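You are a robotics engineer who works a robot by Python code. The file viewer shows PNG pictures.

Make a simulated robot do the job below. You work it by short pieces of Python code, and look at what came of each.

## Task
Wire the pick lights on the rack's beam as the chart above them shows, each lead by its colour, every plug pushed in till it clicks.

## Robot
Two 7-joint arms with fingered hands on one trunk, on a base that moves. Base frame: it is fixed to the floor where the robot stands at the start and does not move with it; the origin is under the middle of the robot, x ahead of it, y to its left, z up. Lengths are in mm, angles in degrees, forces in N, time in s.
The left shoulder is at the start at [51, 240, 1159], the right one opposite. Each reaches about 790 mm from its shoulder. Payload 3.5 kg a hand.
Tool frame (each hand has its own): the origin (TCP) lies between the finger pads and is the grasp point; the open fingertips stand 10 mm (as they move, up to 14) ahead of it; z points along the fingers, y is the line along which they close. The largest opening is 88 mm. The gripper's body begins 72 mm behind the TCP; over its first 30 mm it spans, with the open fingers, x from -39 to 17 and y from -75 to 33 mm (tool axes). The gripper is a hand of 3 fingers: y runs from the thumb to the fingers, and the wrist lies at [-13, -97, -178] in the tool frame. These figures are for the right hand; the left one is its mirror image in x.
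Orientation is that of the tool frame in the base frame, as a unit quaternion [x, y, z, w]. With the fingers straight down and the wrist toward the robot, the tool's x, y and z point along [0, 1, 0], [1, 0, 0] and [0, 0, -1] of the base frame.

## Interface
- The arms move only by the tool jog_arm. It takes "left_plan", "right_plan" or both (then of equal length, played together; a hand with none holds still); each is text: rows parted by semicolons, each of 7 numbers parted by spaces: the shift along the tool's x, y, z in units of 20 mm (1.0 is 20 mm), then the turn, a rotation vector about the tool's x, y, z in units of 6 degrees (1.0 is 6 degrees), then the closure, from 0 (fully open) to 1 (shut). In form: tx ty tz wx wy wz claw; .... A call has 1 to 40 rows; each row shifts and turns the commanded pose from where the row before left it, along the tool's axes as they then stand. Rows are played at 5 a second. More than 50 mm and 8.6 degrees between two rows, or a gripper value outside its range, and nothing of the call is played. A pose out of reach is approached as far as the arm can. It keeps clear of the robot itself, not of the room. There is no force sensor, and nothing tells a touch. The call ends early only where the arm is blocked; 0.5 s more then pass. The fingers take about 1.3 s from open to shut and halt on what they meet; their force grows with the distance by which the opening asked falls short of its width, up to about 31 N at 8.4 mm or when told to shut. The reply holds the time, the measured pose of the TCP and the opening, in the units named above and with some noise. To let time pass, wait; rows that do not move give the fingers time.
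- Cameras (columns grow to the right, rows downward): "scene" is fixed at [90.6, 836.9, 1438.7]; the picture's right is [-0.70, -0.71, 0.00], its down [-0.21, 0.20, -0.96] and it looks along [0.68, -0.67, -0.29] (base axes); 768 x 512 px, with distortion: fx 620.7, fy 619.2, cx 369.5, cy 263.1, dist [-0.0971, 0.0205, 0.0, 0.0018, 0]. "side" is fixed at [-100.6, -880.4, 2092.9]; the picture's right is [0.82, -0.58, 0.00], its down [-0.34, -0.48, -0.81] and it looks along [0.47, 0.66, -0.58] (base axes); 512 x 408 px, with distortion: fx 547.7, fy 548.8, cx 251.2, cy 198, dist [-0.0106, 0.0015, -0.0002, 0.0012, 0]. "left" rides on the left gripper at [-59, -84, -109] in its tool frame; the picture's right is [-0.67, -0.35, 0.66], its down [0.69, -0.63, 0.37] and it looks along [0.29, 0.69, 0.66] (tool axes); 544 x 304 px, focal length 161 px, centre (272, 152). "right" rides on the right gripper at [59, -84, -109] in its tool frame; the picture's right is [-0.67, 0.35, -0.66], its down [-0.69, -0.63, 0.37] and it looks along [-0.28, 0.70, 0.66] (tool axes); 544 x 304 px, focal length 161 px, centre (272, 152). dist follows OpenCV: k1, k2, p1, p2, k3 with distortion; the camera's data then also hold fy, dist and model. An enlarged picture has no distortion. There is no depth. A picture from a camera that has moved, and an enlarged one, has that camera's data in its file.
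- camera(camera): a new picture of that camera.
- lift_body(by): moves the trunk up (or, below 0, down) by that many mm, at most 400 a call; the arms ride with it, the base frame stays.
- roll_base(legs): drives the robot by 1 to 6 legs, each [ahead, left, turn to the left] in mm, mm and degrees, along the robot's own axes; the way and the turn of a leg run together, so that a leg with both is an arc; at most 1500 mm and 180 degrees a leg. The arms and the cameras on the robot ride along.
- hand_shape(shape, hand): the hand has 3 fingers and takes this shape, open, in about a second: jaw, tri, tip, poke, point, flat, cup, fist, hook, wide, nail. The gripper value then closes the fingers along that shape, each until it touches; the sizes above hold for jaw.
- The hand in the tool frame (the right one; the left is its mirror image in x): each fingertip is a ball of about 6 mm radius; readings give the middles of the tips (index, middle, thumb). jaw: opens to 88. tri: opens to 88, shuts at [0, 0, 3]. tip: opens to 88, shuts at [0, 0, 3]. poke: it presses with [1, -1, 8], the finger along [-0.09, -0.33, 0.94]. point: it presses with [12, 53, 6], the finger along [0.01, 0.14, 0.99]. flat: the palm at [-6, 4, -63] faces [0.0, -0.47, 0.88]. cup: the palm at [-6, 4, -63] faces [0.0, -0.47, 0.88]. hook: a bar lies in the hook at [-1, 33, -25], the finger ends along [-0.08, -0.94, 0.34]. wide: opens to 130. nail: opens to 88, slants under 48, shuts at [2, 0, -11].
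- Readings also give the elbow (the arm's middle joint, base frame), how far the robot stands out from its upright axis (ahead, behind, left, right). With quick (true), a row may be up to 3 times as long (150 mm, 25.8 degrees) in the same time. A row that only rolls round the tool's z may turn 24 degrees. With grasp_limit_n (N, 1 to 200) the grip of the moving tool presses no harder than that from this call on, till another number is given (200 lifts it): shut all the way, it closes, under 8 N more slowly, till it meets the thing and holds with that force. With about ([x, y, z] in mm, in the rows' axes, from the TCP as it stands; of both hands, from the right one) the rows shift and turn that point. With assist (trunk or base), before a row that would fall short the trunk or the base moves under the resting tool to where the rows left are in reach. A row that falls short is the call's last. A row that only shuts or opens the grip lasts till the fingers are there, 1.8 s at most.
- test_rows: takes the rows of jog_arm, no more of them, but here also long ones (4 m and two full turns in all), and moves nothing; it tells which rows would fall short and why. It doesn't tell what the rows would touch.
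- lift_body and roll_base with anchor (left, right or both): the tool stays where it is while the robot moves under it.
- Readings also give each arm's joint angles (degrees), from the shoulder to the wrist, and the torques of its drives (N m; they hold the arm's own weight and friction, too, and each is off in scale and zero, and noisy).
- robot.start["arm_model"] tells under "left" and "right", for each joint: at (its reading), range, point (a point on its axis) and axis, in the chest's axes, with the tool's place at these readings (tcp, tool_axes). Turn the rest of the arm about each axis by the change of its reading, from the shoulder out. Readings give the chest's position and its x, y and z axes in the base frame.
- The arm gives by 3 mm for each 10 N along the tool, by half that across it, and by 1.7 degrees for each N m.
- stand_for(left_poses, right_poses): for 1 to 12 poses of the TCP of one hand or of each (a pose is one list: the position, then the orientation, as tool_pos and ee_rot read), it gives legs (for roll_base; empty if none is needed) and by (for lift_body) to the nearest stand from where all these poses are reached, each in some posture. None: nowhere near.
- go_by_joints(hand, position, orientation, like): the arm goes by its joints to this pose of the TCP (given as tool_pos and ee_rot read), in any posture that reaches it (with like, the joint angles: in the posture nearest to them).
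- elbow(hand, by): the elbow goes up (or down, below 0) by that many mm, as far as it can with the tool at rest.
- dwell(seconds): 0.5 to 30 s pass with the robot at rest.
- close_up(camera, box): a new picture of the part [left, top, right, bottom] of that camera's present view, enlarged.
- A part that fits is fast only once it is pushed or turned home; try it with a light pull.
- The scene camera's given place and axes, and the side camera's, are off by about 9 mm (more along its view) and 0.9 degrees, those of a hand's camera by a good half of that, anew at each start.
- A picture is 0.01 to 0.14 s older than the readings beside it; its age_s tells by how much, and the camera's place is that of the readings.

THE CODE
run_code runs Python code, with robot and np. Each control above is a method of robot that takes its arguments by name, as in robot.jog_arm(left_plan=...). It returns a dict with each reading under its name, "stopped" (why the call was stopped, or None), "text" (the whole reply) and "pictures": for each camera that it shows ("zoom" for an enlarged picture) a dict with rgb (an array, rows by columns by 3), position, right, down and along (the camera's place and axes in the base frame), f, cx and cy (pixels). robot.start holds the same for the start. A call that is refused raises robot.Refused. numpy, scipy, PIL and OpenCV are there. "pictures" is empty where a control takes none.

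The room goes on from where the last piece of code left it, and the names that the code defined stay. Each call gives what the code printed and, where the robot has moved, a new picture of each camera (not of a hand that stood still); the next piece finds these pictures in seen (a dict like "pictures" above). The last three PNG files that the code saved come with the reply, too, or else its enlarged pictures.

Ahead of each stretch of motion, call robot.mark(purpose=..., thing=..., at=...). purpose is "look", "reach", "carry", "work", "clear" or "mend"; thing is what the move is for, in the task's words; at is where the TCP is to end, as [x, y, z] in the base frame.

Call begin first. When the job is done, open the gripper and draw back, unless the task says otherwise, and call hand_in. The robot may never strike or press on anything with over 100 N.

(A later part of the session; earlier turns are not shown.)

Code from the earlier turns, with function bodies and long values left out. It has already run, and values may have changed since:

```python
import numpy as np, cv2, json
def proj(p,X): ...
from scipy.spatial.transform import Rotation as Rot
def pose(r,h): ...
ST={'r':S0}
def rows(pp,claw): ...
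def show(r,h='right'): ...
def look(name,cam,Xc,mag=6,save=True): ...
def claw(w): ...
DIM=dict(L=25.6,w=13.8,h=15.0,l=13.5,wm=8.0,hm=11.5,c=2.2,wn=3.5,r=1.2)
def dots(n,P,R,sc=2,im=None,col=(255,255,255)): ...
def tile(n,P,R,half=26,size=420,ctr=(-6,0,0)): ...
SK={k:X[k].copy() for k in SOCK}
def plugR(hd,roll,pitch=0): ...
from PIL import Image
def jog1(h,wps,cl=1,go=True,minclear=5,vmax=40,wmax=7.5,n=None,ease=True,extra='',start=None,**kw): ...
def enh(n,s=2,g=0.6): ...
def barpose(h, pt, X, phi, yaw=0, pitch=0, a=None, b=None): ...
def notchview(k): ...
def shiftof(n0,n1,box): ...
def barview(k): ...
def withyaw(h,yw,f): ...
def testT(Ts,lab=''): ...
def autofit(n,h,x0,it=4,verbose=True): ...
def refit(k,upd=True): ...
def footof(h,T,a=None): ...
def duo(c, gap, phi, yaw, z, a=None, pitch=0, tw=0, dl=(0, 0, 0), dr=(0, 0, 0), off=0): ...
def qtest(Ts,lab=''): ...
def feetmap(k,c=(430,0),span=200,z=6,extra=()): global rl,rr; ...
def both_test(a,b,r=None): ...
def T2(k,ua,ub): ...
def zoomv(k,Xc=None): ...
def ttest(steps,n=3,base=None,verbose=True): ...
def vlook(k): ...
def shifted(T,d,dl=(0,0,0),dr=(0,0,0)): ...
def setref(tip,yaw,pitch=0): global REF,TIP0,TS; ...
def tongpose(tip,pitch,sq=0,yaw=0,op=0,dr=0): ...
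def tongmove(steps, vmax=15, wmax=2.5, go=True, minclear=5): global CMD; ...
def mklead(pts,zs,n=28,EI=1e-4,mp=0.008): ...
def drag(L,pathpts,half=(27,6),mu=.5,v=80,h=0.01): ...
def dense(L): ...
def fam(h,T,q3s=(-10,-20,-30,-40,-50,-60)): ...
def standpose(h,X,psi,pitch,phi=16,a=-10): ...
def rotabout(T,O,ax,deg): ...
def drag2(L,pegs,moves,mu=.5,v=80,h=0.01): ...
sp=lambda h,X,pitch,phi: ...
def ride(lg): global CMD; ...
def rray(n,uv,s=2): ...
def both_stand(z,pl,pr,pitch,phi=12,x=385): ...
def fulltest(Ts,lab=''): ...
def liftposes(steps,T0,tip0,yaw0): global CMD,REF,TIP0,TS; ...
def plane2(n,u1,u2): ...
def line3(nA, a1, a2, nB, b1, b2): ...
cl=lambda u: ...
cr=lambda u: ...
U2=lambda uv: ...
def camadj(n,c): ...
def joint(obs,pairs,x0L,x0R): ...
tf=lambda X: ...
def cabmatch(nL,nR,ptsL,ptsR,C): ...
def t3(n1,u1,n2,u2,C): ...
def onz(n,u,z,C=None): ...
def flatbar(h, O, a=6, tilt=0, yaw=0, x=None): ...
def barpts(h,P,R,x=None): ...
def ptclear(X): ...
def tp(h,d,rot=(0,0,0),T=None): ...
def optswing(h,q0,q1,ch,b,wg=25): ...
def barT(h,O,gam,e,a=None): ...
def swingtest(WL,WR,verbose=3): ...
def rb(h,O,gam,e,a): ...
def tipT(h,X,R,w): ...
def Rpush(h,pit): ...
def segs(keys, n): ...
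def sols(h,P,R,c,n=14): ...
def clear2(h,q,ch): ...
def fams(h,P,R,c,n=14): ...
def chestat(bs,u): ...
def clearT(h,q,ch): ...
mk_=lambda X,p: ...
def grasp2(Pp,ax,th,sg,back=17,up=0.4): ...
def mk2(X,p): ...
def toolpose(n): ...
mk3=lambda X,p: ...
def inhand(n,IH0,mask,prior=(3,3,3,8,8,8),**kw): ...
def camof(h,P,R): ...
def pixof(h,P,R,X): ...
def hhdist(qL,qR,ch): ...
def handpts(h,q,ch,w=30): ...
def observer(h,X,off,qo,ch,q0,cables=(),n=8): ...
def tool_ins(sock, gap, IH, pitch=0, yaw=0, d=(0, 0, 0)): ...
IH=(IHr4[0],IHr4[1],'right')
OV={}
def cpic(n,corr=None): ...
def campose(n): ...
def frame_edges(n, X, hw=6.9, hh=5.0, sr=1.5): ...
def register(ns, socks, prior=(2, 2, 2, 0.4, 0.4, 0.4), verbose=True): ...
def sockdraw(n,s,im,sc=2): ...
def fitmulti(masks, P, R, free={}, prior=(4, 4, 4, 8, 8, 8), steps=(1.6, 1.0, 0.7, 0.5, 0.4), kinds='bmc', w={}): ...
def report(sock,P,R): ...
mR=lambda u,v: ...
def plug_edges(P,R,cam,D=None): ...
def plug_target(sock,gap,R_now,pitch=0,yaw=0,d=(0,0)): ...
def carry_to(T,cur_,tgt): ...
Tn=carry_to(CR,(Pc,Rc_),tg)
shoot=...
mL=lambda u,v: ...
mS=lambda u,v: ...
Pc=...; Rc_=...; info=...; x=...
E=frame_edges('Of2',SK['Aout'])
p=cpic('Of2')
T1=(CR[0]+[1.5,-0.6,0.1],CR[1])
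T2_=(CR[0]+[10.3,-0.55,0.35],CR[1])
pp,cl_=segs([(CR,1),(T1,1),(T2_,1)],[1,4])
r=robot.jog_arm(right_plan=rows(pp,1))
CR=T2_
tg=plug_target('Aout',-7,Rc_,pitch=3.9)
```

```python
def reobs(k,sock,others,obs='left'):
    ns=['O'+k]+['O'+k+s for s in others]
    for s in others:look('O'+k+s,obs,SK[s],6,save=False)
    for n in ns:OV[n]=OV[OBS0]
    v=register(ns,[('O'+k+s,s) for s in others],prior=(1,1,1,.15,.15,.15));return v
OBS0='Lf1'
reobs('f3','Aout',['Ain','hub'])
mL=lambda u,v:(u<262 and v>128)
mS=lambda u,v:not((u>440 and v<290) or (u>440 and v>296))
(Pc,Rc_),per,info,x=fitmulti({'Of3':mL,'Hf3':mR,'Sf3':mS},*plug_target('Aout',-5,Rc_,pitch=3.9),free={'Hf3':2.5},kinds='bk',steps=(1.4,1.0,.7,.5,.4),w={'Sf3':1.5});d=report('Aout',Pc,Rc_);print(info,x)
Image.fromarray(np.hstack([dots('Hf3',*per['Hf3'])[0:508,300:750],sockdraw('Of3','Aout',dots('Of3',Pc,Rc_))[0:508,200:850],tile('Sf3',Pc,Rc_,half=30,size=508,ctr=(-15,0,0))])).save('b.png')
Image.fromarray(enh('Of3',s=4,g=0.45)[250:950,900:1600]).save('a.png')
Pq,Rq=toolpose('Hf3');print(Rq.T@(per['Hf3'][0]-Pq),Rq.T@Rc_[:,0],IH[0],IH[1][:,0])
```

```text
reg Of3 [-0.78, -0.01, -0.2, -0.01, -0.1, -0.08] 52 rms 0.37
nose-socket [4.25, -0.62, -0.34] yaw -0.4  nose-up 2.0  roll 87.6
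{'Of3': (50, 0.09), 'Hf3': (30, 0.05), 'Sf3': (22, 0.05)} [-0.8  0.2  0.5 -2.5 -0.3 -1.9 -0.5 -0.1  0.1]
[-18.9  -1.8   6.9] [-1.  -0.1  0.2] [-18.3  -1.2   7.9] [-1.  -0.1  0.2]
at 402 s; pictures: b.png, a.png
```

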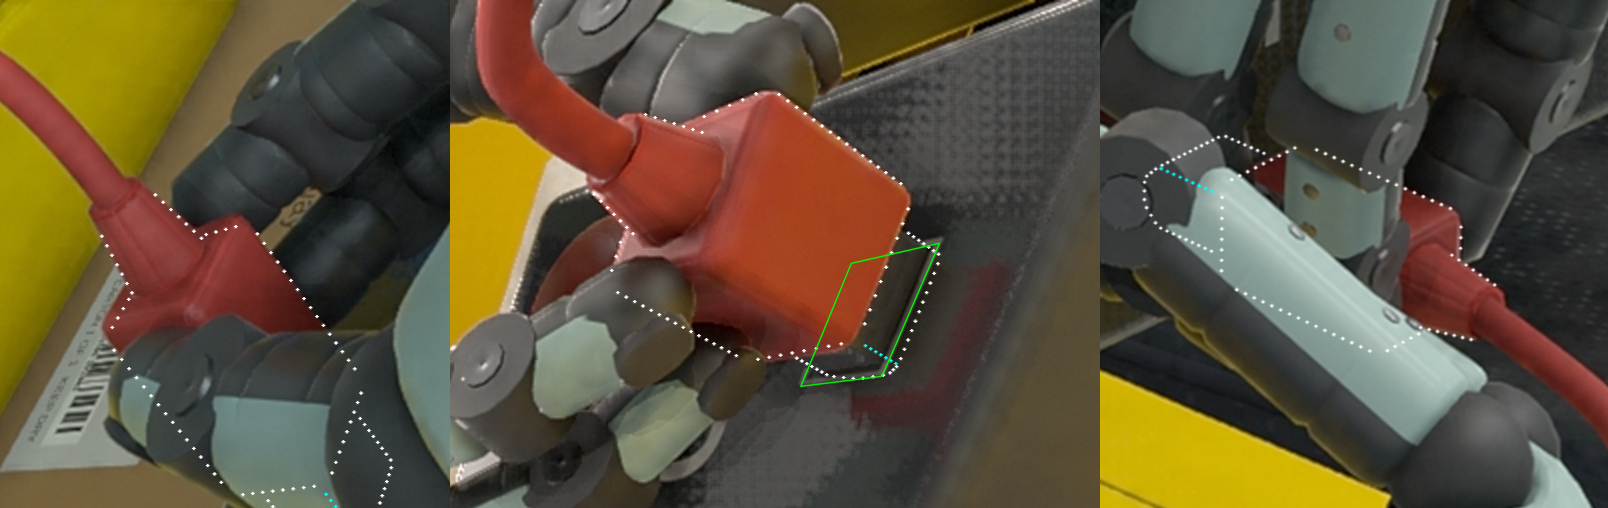

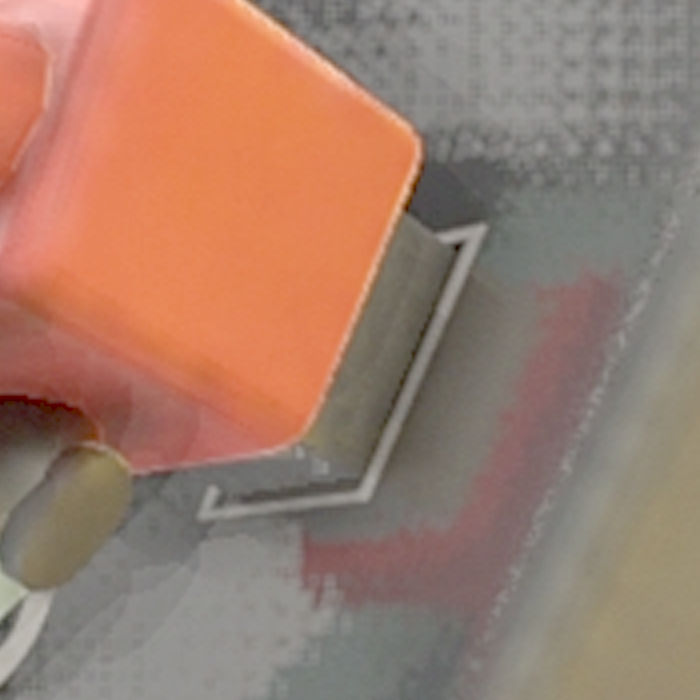

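```python
T2_=(CR[0]+[10,0.2,0.2],CR[1])
pp,cl_=segs([(CR,1),(T2_,1)],[5])
r=robot.jog_arm(right_plan=rows(pp,1));show(r,'right');CR=T2_;print(pose(r,'right')[0]-CR[0],r['right_fingertips'],r['right_joint torques'])
shoot('f4','Aout');OV['Sf4']=OV['Sf1'];reobs('f4','Aout',['Ain','hub'])
tg=plug_target('Aout',-13.5,Rc_,pitch=2)
Image.fromarray(sockdraw('Of4','Aout',dots('Of4',*tg))).save('a.png');Image.fromarray(sockdraw('Sf4','Ain',dots('Sf4',*tg,sc=1.5),1.5)).save('b.png');Image.fromarray(enh('Hf4')).save('c.png')
```

```text
t 403.6 stopped None | right [ 628.1  226.5 1071.7] open 10.3 q [57.3, 38.6, -52.6, 88.1, 93.4, -66.9, -13.0] elbow [482.6, -131.9, 1226.1] clear (6, 19, 'lights')
[-5.7  1.7  3.1] [[5.4, 12.0, 3.9], [-8.9, 10.4, 2.2], [3.1, -11.3, 1.8]] [21.59, 6.53, 8.01, -0.87, -2.62, 0.54, -0.28]
reg Of4 [-1.74, 0.19, 0.17, -0.02, -0.16, -0.08] 52 rms 0.36
at 404 s; pictures: scene, right, side, a.png, b.png, c.png
```

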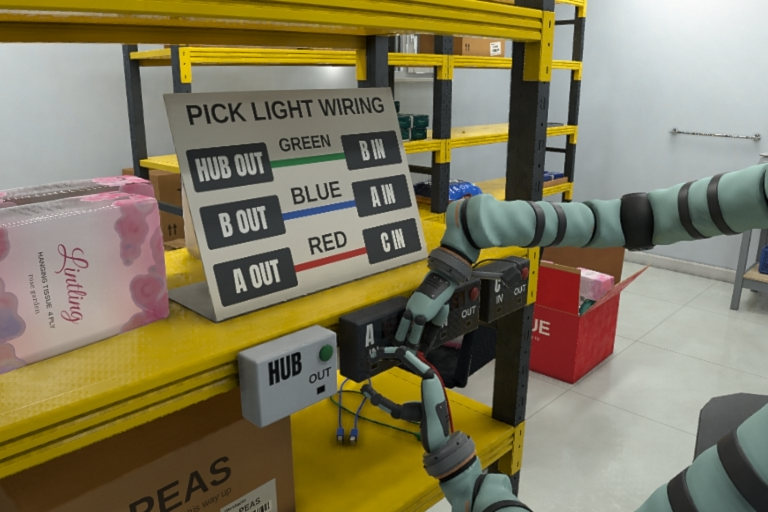

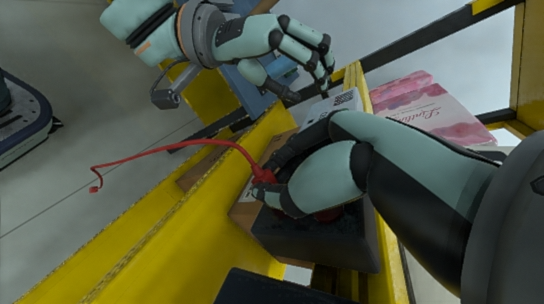

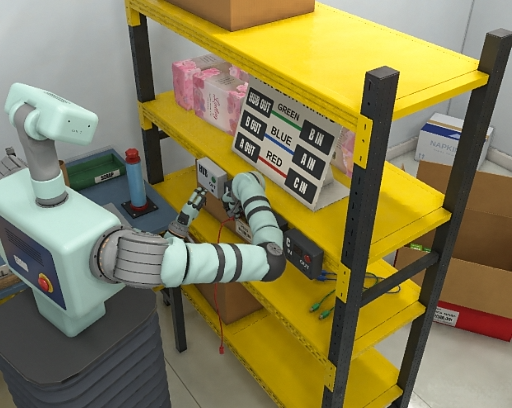

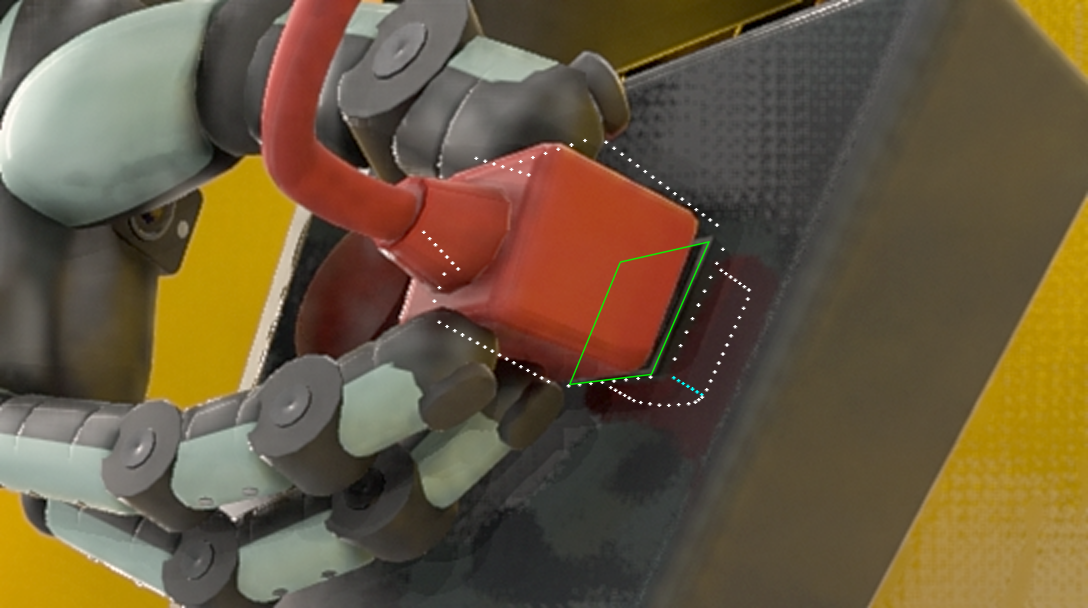

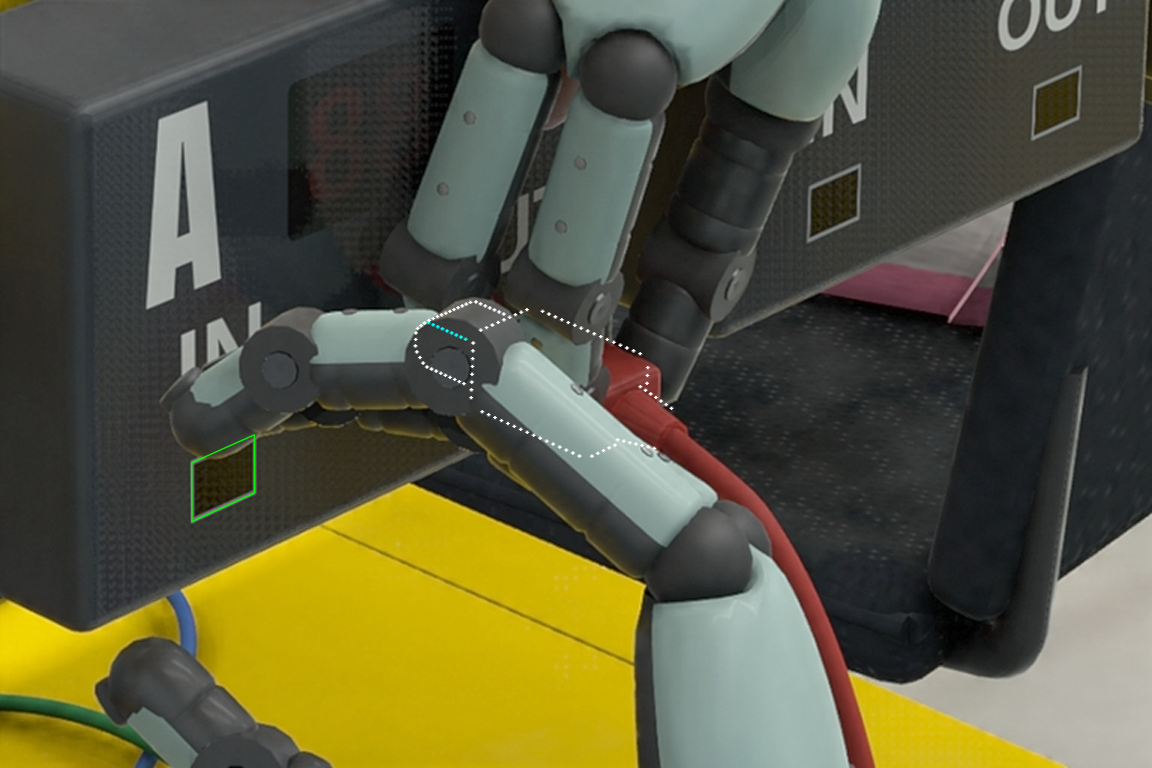

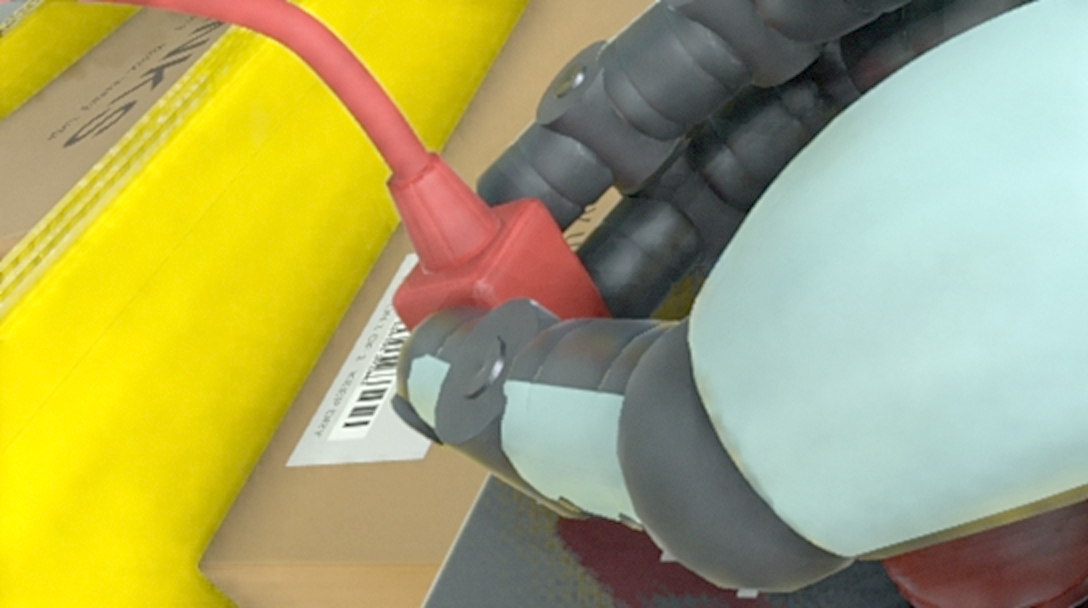

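```python
mL=lambda u,v:(u<280 and v>153)
mS=lambda u,v:not((u>404 and v<290))
(Pc,Rc_),per,info,x=fitmulti({'Of4':mL,'Hf4':mR,'Sf4':mS},*plug_target('Aout',-10,Rc_,pitch=2,yaw=-6,d=(-.5,0)),free={'Hf4':2.5},kinds='bk',steps=(2,1.4,1.0,.7,.5,.4),w={'Sf4':1.5});d=report('Aout',Pc,Rc_);print(info,x)
Image.fromarray(np.hstack([dots('Hf4',*per['Hf4'])[0:508,300:750],sockdraw('Of4','Aout',dots('Of4',Pc,Rc_))[0:508,200:850],tile('Sf4',Pc,Rc_,half=30,size=508,ctr=(-15,0,0))])).save('b.png')
look('Of4z','left',SK['Aout']+[-5,15,25],2.5,save=False);Image.fromarray(enh('Of4z',g=0.45)).save('a.png')
Pq,Rq=toolpose('Hf4');print(Rq.T@(per['Hf4'][0]-Pq),Rq.T@Rc_[:,0],IH[0],IH[1][:,0]);print(Pq-CR[0],np.degrees(Rot.from_matrix(Rq@CR[1].T).as_rotvec()),Rq.round(3).tolist())
```

```text
nose-socket [8.84, -0.77, -0.47] yaw -4.6  nose-up 1.0  roll 87.1
{'Of4': (51, 0.06), 'Hf4': (36, 0.05), 'Sf4': (18, 0.06)} [-1.1 -0.2  0.7 -2.9  1.4 -1.  -0.4  2.1  0.1]
[-15.5  -1.6   7.4] [-1.  -0.1  0.2] [-18.3  -1.2   7.9] [-1.  -0.1  0.2]
[-5.2  1.5  1. ] [0.2 0.5 0.1] [[-0.976, -0.068, 0.208], [-0.063, 0.998, 0.031], [-0.209, 0.017, -0.978]]
at 404 s; pictures: b.png, a.png
```

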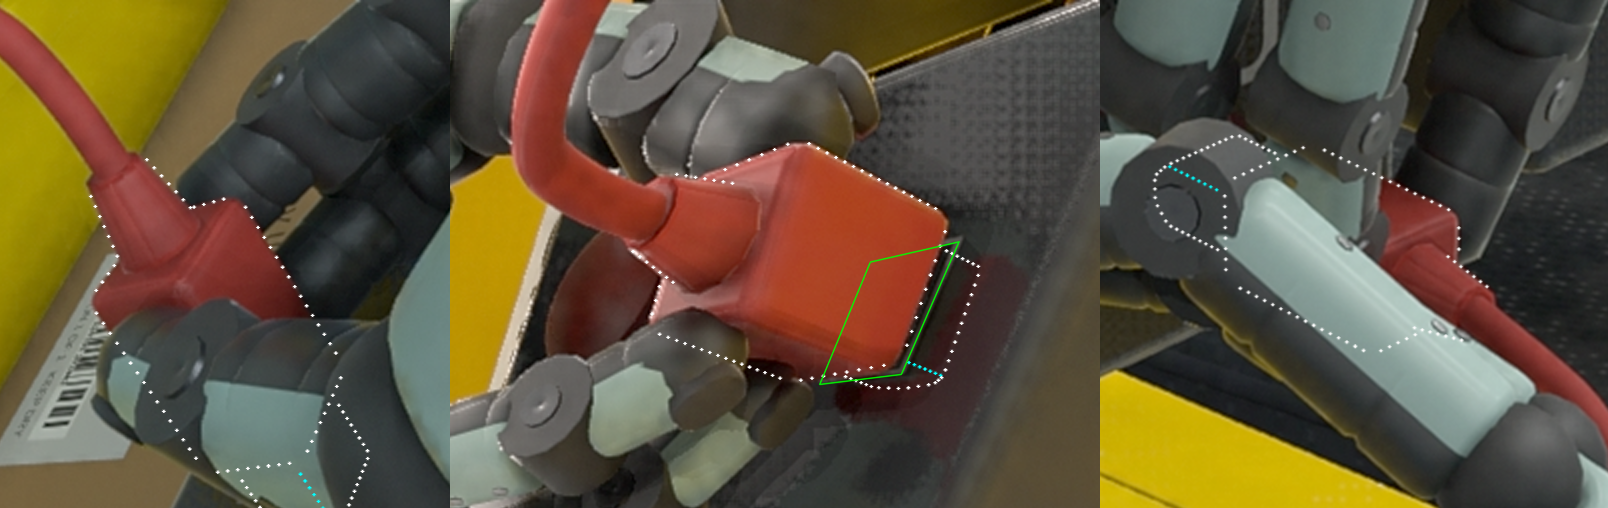

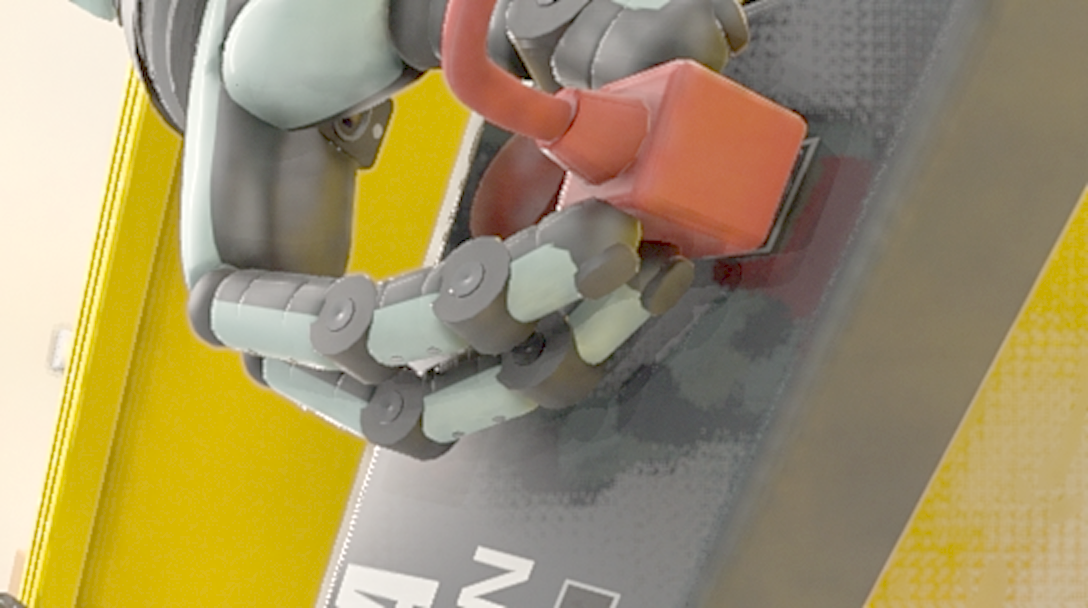

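```python
def about(T,X,rv):
    G=Rot.from_rotvec(rv,degrees=True).as_matrix();return X+G@(T[0]-X),G@T[1]
Xp=CR[0]+CR[1]@[0,0,3]
T1=about(CR,Xp,[1.5,-4,2]);T1=(T1[0]+[0,-1.5,-0.8],T1[1]);T2_=(T1[0]+[6,-0.8,-0.3],T1[1])
pp,cl_=segs([(CR,1),(T1,1),(T2_,1)],[2,3])
r=robot.jog_arm(right_plan=rows(pp,1),grasp_limit_n=27);show(r,'right');CR=T2_;print(pose(r,'right')[0]-CR[0],r['right_fingertips'],r['right_joint torques'])
shoot('f5','Aout');OV['Sf5']=OV['Sf1'];reobs('f5','Aout',['Ain','hub'])
tg=plug_target('Aout',-13.5,Rc_,pitch=2)
Image.fromarray(sockdraw('Of5','Aout',dots('Of5',*tg))).save('a.png');Image.fromarray(sockdraw('Sf5','Ain',dots('Sf5',*tg,sc=1.5),1.5)).save('b.png');Image.fromarray(enh('Hf5')).save('c.png')
```

```text
t 405.2 stopped None | right [ 632.9  221.9 1070.2] open 9.2 q [55.3, 39.5, -51.7, 90.1, 90.1, -63.9, -16.8] elbow [475.1, -143.1, 1223.3] clear (7, 19, 'lights')
[-6.7 -0.5  2.8] [[7.4, 11.6, 4.5], [-7.4, 12.2, 3.2], [1.6, -10.3, 2.2]] [20.99, 7.17, 7.8, -1.13, -2.97, 0.03, -0.3]
reg Of5 [-2.16, 0.31, 0.32, -0.03, -0.16, -0.08] 52 rms 0.36
at 406 s; pictures: scene, right, side, a.png, b.png, c.png
```

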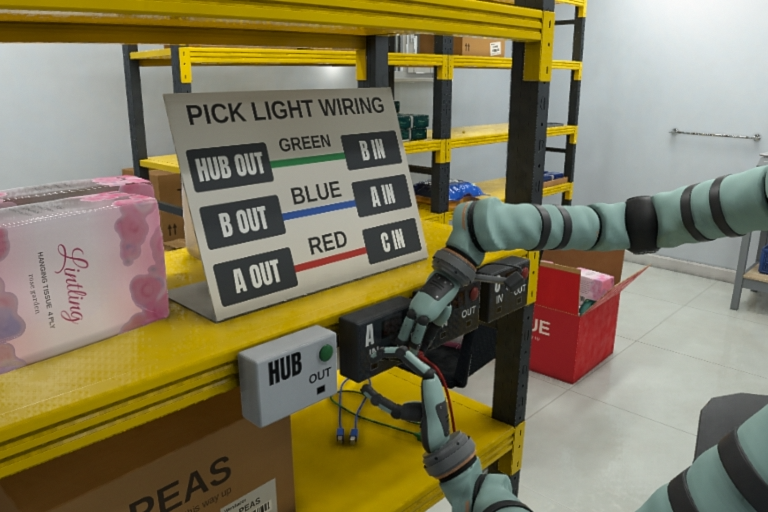

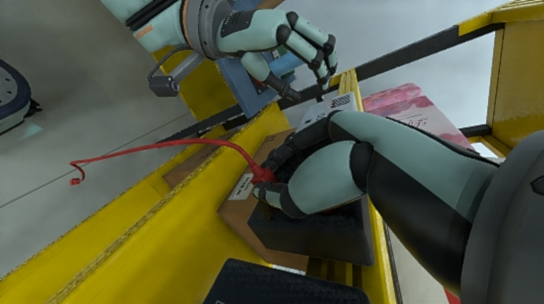

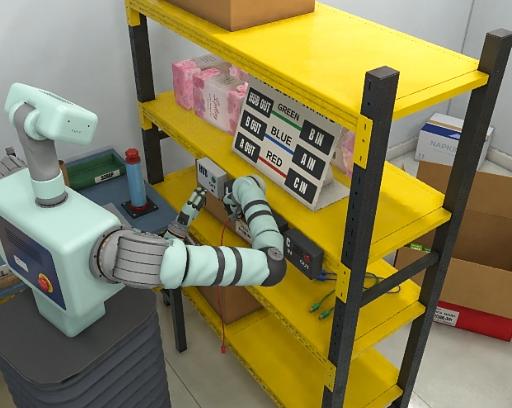

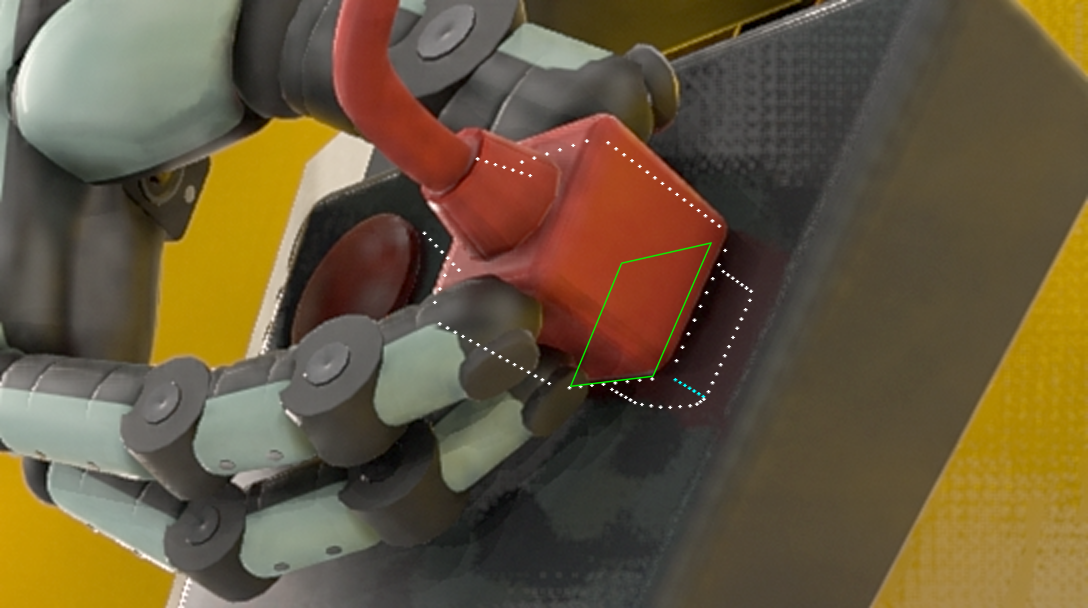

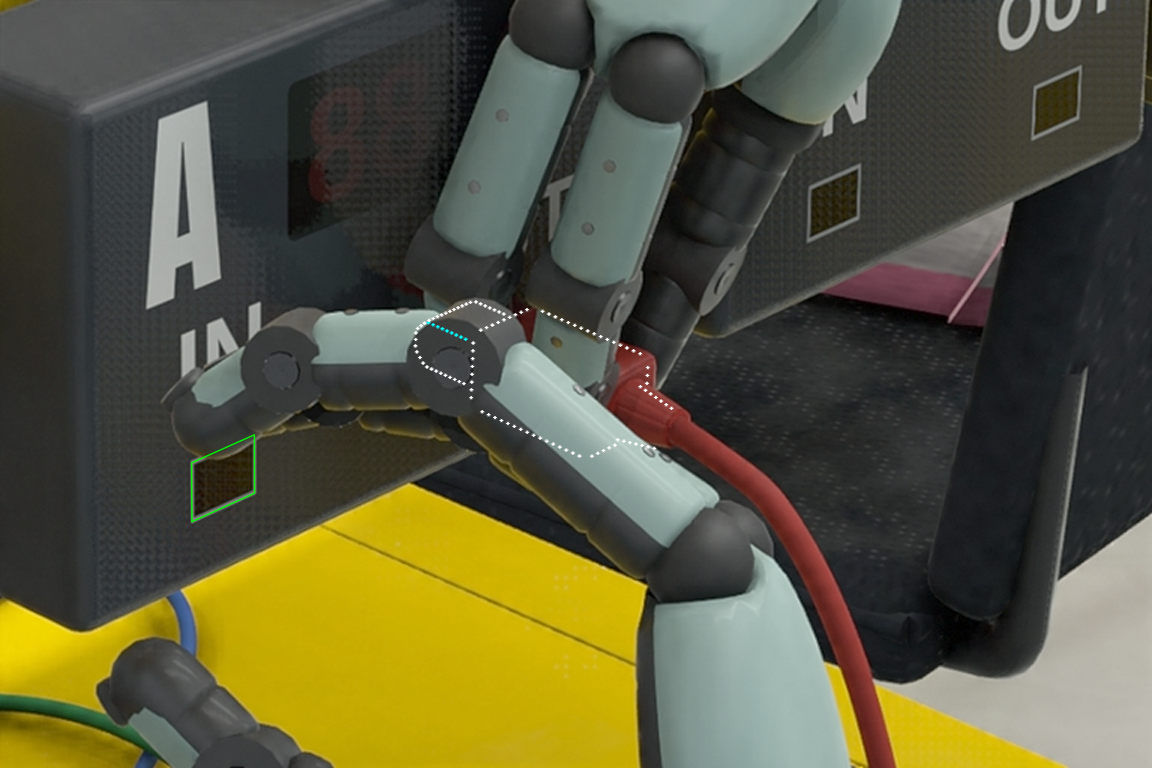

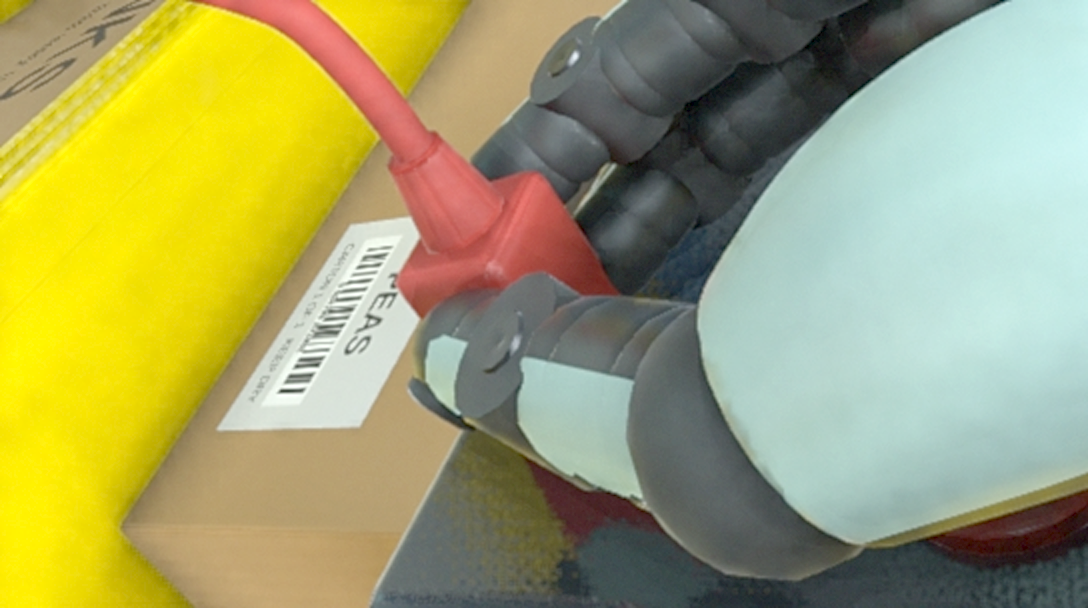

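```python
mL=lambda u,v:(u<300 and v>137)
(Pc,Rc_),per,info,x=fitmulti({'Of5':mL,'Hf5':mR,'Sf5':mS},*plug_target('Aout',-13,Rc_,pitch=2,yaw=5,d=(.7,0)),free={'Hf5':2.5},kinds='bk',steps=(2,1.4,1.0,.7,.5,.4),w={'Sf5':1.5});d=report('Aout',Pc,Rc_);print(info,x)
Image.fromarray(np.hstack([dots('Hf5',*per['Hf5'])[0:508,300:750],sockdraw('Of5','Aout',dots('Of5',Pc,Rc_))[0:508,200:850],tile('Sf5',Pc,Rc_,half=30,size=508,ctr=(-15,0,0))])).save('b.png')
Pq,Rq=toolpose('Hf5');print(Rq.T@(per['Hf5'][0]-Pq),Rq.T@Rc_[:,0]);print(Pq-CR[0],np.degrees(Rot.from_matrix(Rq@CR[1].T).as_rotvec()),Pq)
```

```text
nose-socket [12.4, -0.13, 0.0] yaw 2.4  nose-up 2.6  roll 88.3
{'Of5': (48, 0.05), 'Hf5': (40, 0.06), 'Sf5': (17, 0.06)} [-0.7 -0.1  0.2 -1.8 -2.6  0.6 -0.4  2.6 -0.4]
[-14.4   0.5   8.1] [-1.  -0.1  0.2]
[-6.7  0.8  1.4] [ 0.2  0.3 -0.1] [ 632.9  223.2 1068.9]
at 406 s; pictures: b.png
```

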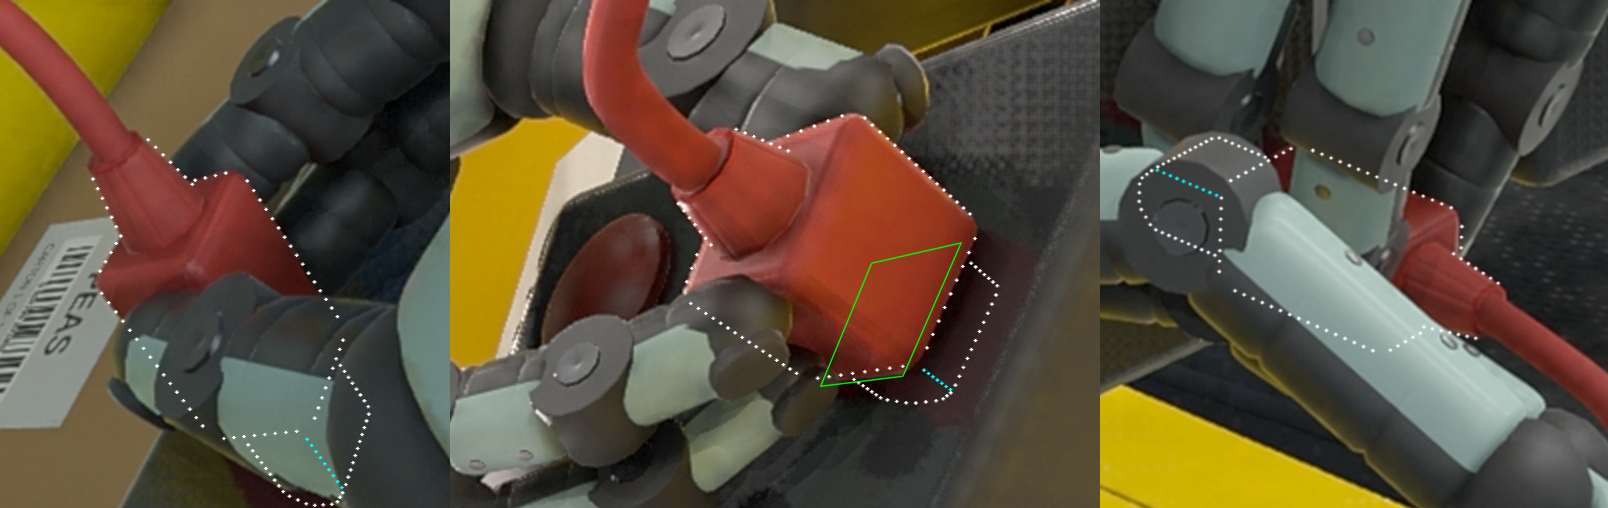

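```python
Xp=CR[0]+CR[1]@[0,0,3]
T1=about(CR,Xp,[0,-2,0]);T2_=(T1[0]+[4,0.3,-0.6],T1[1])
pp,cl_=segs([(CR,1),(T2_,1)],[3])
r=robot.jog_arm(right_plan=rows(pp,1));show(r,'right');CR=T2_;print(pose(r,'right')[0]-CR[0],r['right_fingertips'],r['right_joint torques'])
shoot('f6','Aout');OV['Sf6']=OV['Sf1'];reobs('f6','Aout',['Ain','hub'])
(Pc6,Rc6),per,info,x=fitmulti({'Of6':mL,'Hf6':mR,'Sf6':mS},Pc,Rc_,free={'Hf6':2.5},kinds='bk',steps=(2,1.4,1.0,.7,.5,.4),w={'Sf6':1.5});d=report('Aout',Pc6,Rc6);print(info,x)
Image.fromarray(np.hstack([dots('Hf6',*per['Hf6'])[0:508,300:750],sockdraw('Of6','Aout',dots('Of6',Pc6,Rc6))[0:508,200:850],tile('Sf6',Pc6,Rc6,half=30,size=508,ctr=(-15,0,0))])).save('b.png')
```

```text
t 407.3 stopped None | right [ 634.3  223.7 1070.6] open 9.2 q [55.2, 39.3, -51.7, 90.1, 88.4, -63.3, -17.4] elbow [475.4, -138.9, 1220.5] clear (8, 19, 'lights')
[-9.2  1.   3.8] [[7.4, 11.6, 4.5], [-7.4, 12.2, 3.2], [3.3, -9.5, 1.6]] [20.99, 8.55, 8.92, -2.21, -4.37, 0.37, -0.55]
reg Of6 [-3.55, -0.21, 0.88, 0.01, -0.28, -0.09] 52 rms 0.34
nose-socket [13.16, -0.47, -0.0] yaw 0.2  nose-up 2.2  roll 87.1
{'Of6': (42, 0.06), 'Hf6': (37, 0.05), 'Sf6': (16, 0.01)} [ 0.8  0.1 -0.1 -1.3 -2.2 -0.5 -0.7  1.7  0.1]
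at 407 s; pictures: scene, side, b.png
```

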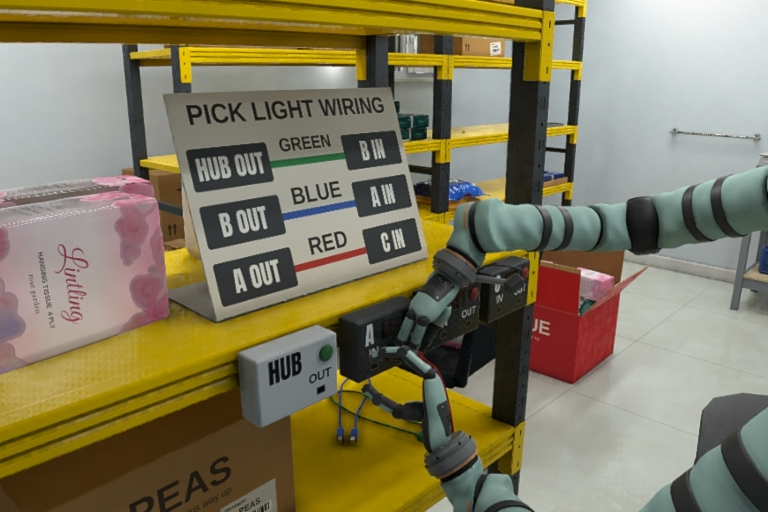

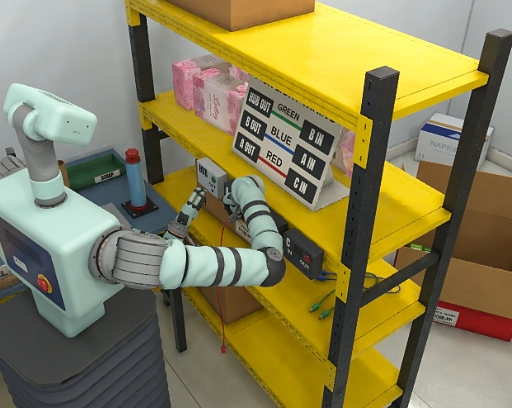

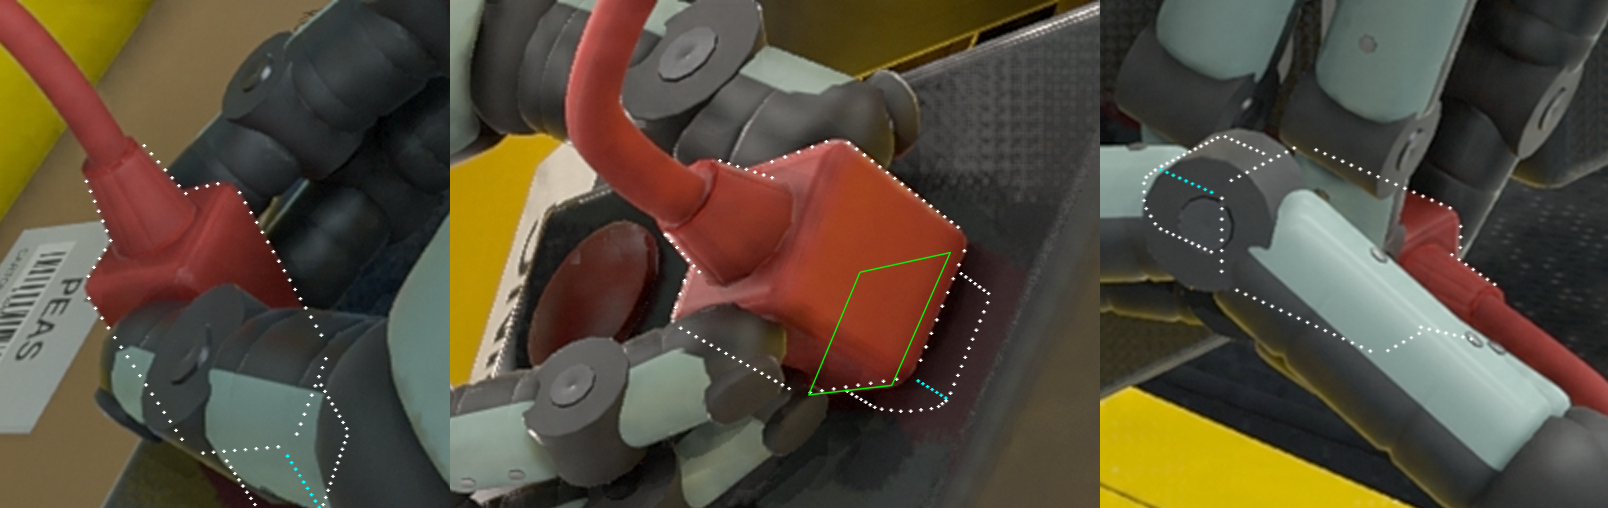

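```python
T2_=(CR[0]+[-16,1.5,1.5],CR[1])
pp,cl_=segs([(CR,1),(T2_,1)],[5])
r=robot.jog_arm(right_plan=rows(pp,1),grasp_limit_n=18);show(r,'right');CR=T2_;print(pose(r,'right')[0]-CR[0],r['right_fingertips'],r['right_joint torques'])
shoot('f7','Aout');OV['Sf7']=OV['Sf1'];reobs('f7','Aout',['Ain','hub'])
(Pc7,Rc7),per,info,x=fitmulti({'Of7':mL,'Hf7':mR,'Sf7':mS},Pc6,Rc6,free={'Hf7':2.5},kinds='bk',steps=(2,1.4,1.0,.7,.5,.4),w={'Sf7':1.5});d=report('Aout',Pc7,Rc7);print(info,x)
Image.fromarray(np.hstack([dots('Hf7',*per['Hf7'])[0:508,300:750],sockdraw('Of7','Aout',dots('Of7',Pc7,Rc7))[0:508,200:850],tile('Sf7',Pc7,Rc7,half=30,size=508,ctr=(-15,0,0))])).save('b.png')
```

```text
t 408.8 stopped None | right [ 629.7  222.5 1068.6] open 10.1 q [54.5, 40.3, -52.1, 93.9, 85.8, -63.4, -13.8] elbow [475.7, -143.6, 1220.6] clear (13, 19, 'lights')
[ 2.2 -1.7  0.3] [[2.5, 10.6, 2.3], [-9.2, 11.3, 3.0], [-0.7, -11.4, 2.0]] [16.63, 1.56, 4.6, 2.45, 1.51, 0.63, 0.15]
reg Of7 [0.61, -0.48, -0.8, 0.05, -0.01, -0.09] 52 rms 0.34
nose-socket [12.44, -0.04, -0.09] yaw 2.9  nose-up 2.8  roll 88.9
{'Of7': (49, 0.1), 'Hf7': (34, 0.05), 'Sf7': (15, 0.07)} [-0.7 -0.2  0.2  1.9  2.7  0.7 -1.5  0.9  0.6]
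at 409 s; pictures: scene, right, left, side, b.png
```

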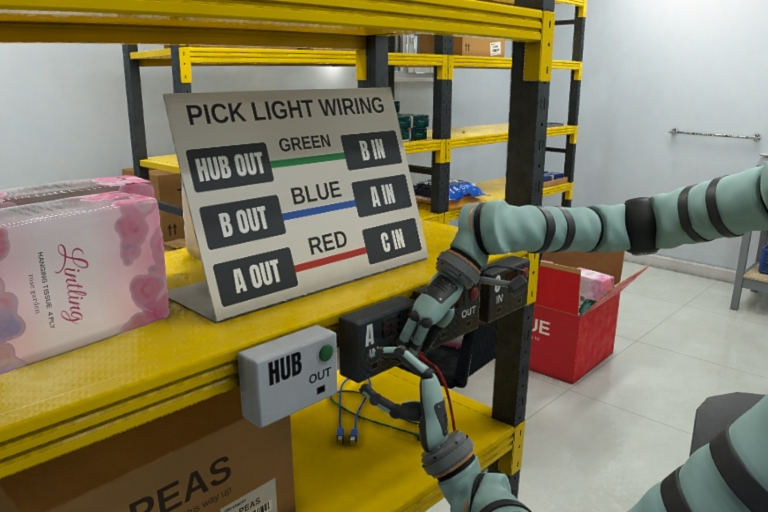

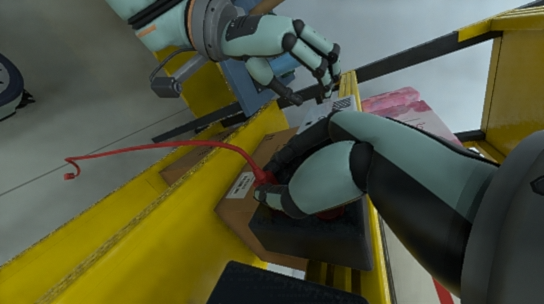

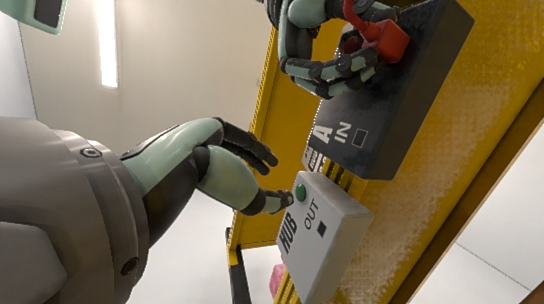

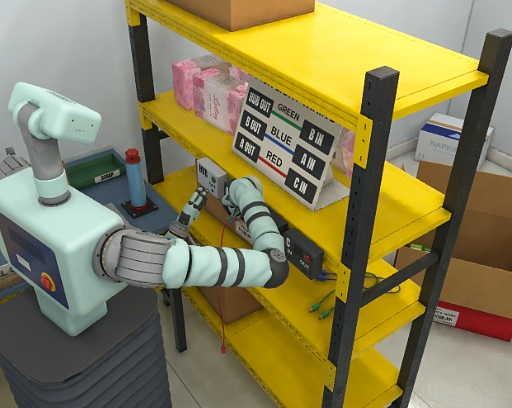

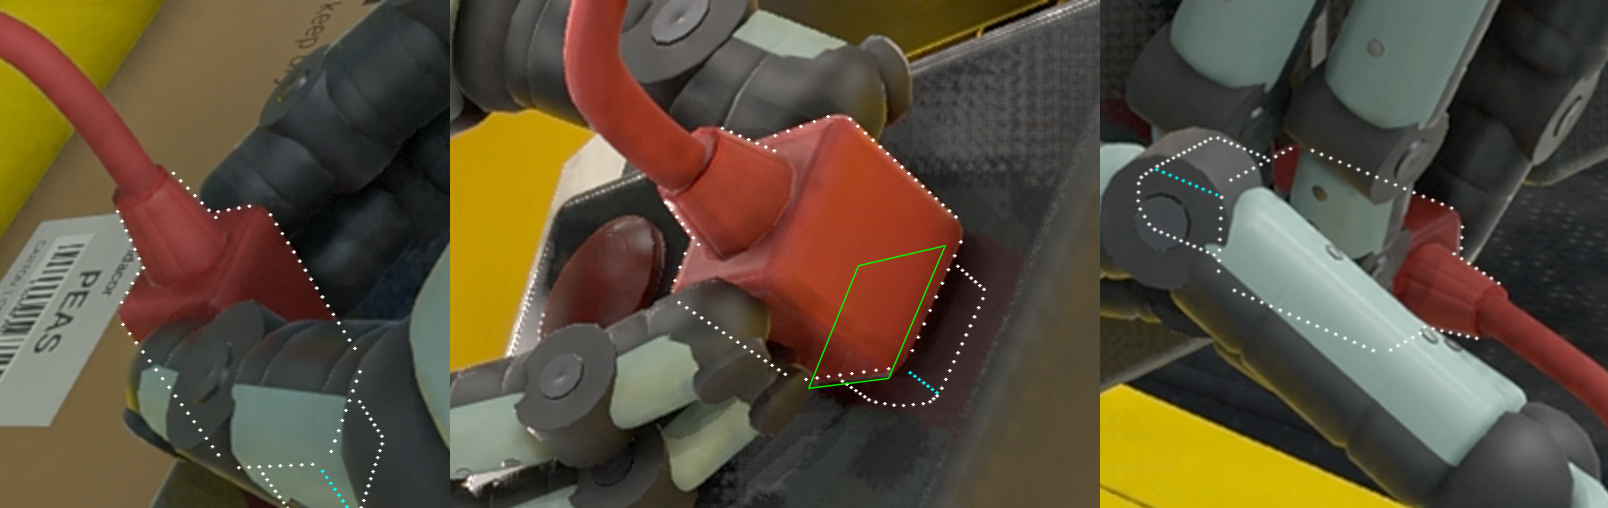

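```python
robot.mark(purpose='clear',thing='red plug in A OUT',at=[575,190,1115])
T1=(CR[0]+[5,-1,-0.5],CR[1]);T2_=(T1[0]+[-10,0,24],CR[1]);T3=(T1[0]+[-55,-30,45],CR[1])
pp,cl_=segs([(CR,1),(T1,1),(T1,claw(34)),(T1,claw(34)),(T2_,claw(36)),(T3,claw(40))],[2,1,2,2,3])
r=robot.jog_arm(right_plan=rows(pp,cl_),grasp_limit_n=14);show(r,'right');CR=T3
shoot('f8','Aout');OV['Sf8']=OV['Sf1'];reobs('f8','Aout',['Ain','hub'])
mS8=lambda u,v:not(u>392 or v<225)
(Pc8,Rc8),per,info,x=fitmulti({'Of8':None,'Sf8':mS8},Pc7,Rc7,kinds='bk',steps=(1.4,1.0,.7,.5,.4),w={'Sf8':1.5});d=report('Aout',Pc8,Rc8);print(info,x)
Image.fromarray(np.hstack([sockdraw('Of8','Aout',dots('Of8',Pc8,Rc8))[0:508,200:850],tile('Sf8',Pc8,Rc8,half=30,size=508,ctr=(-15,0,0))])).save('b.png')
```

```text
t 412.2 stopped None | right [ 577.3  191.7 1114.1] open 39.3 q [54.2, 49.9, -50.8, 111.8, 86.5, -67.7, -0.9] elbow [469.3, -187.9, 1246.0] clear (71, 19, 'lights')
reg Of8 [-0.56, -0.34, -0.17, 0.02, -0.08, -0.08] 52 rms 0.33
nose-socket [12.59, 0.31, 0.4] yaw 3.4  nose-up 3.3  roll 87.8
{'Of8': (69, 0.1), 'Sf8': (40, 0.05)} [ 0.2  0.4 -0.2 -1.   0.5  0.5]
at 412 s; pictures: scene, right, side, b.png
```

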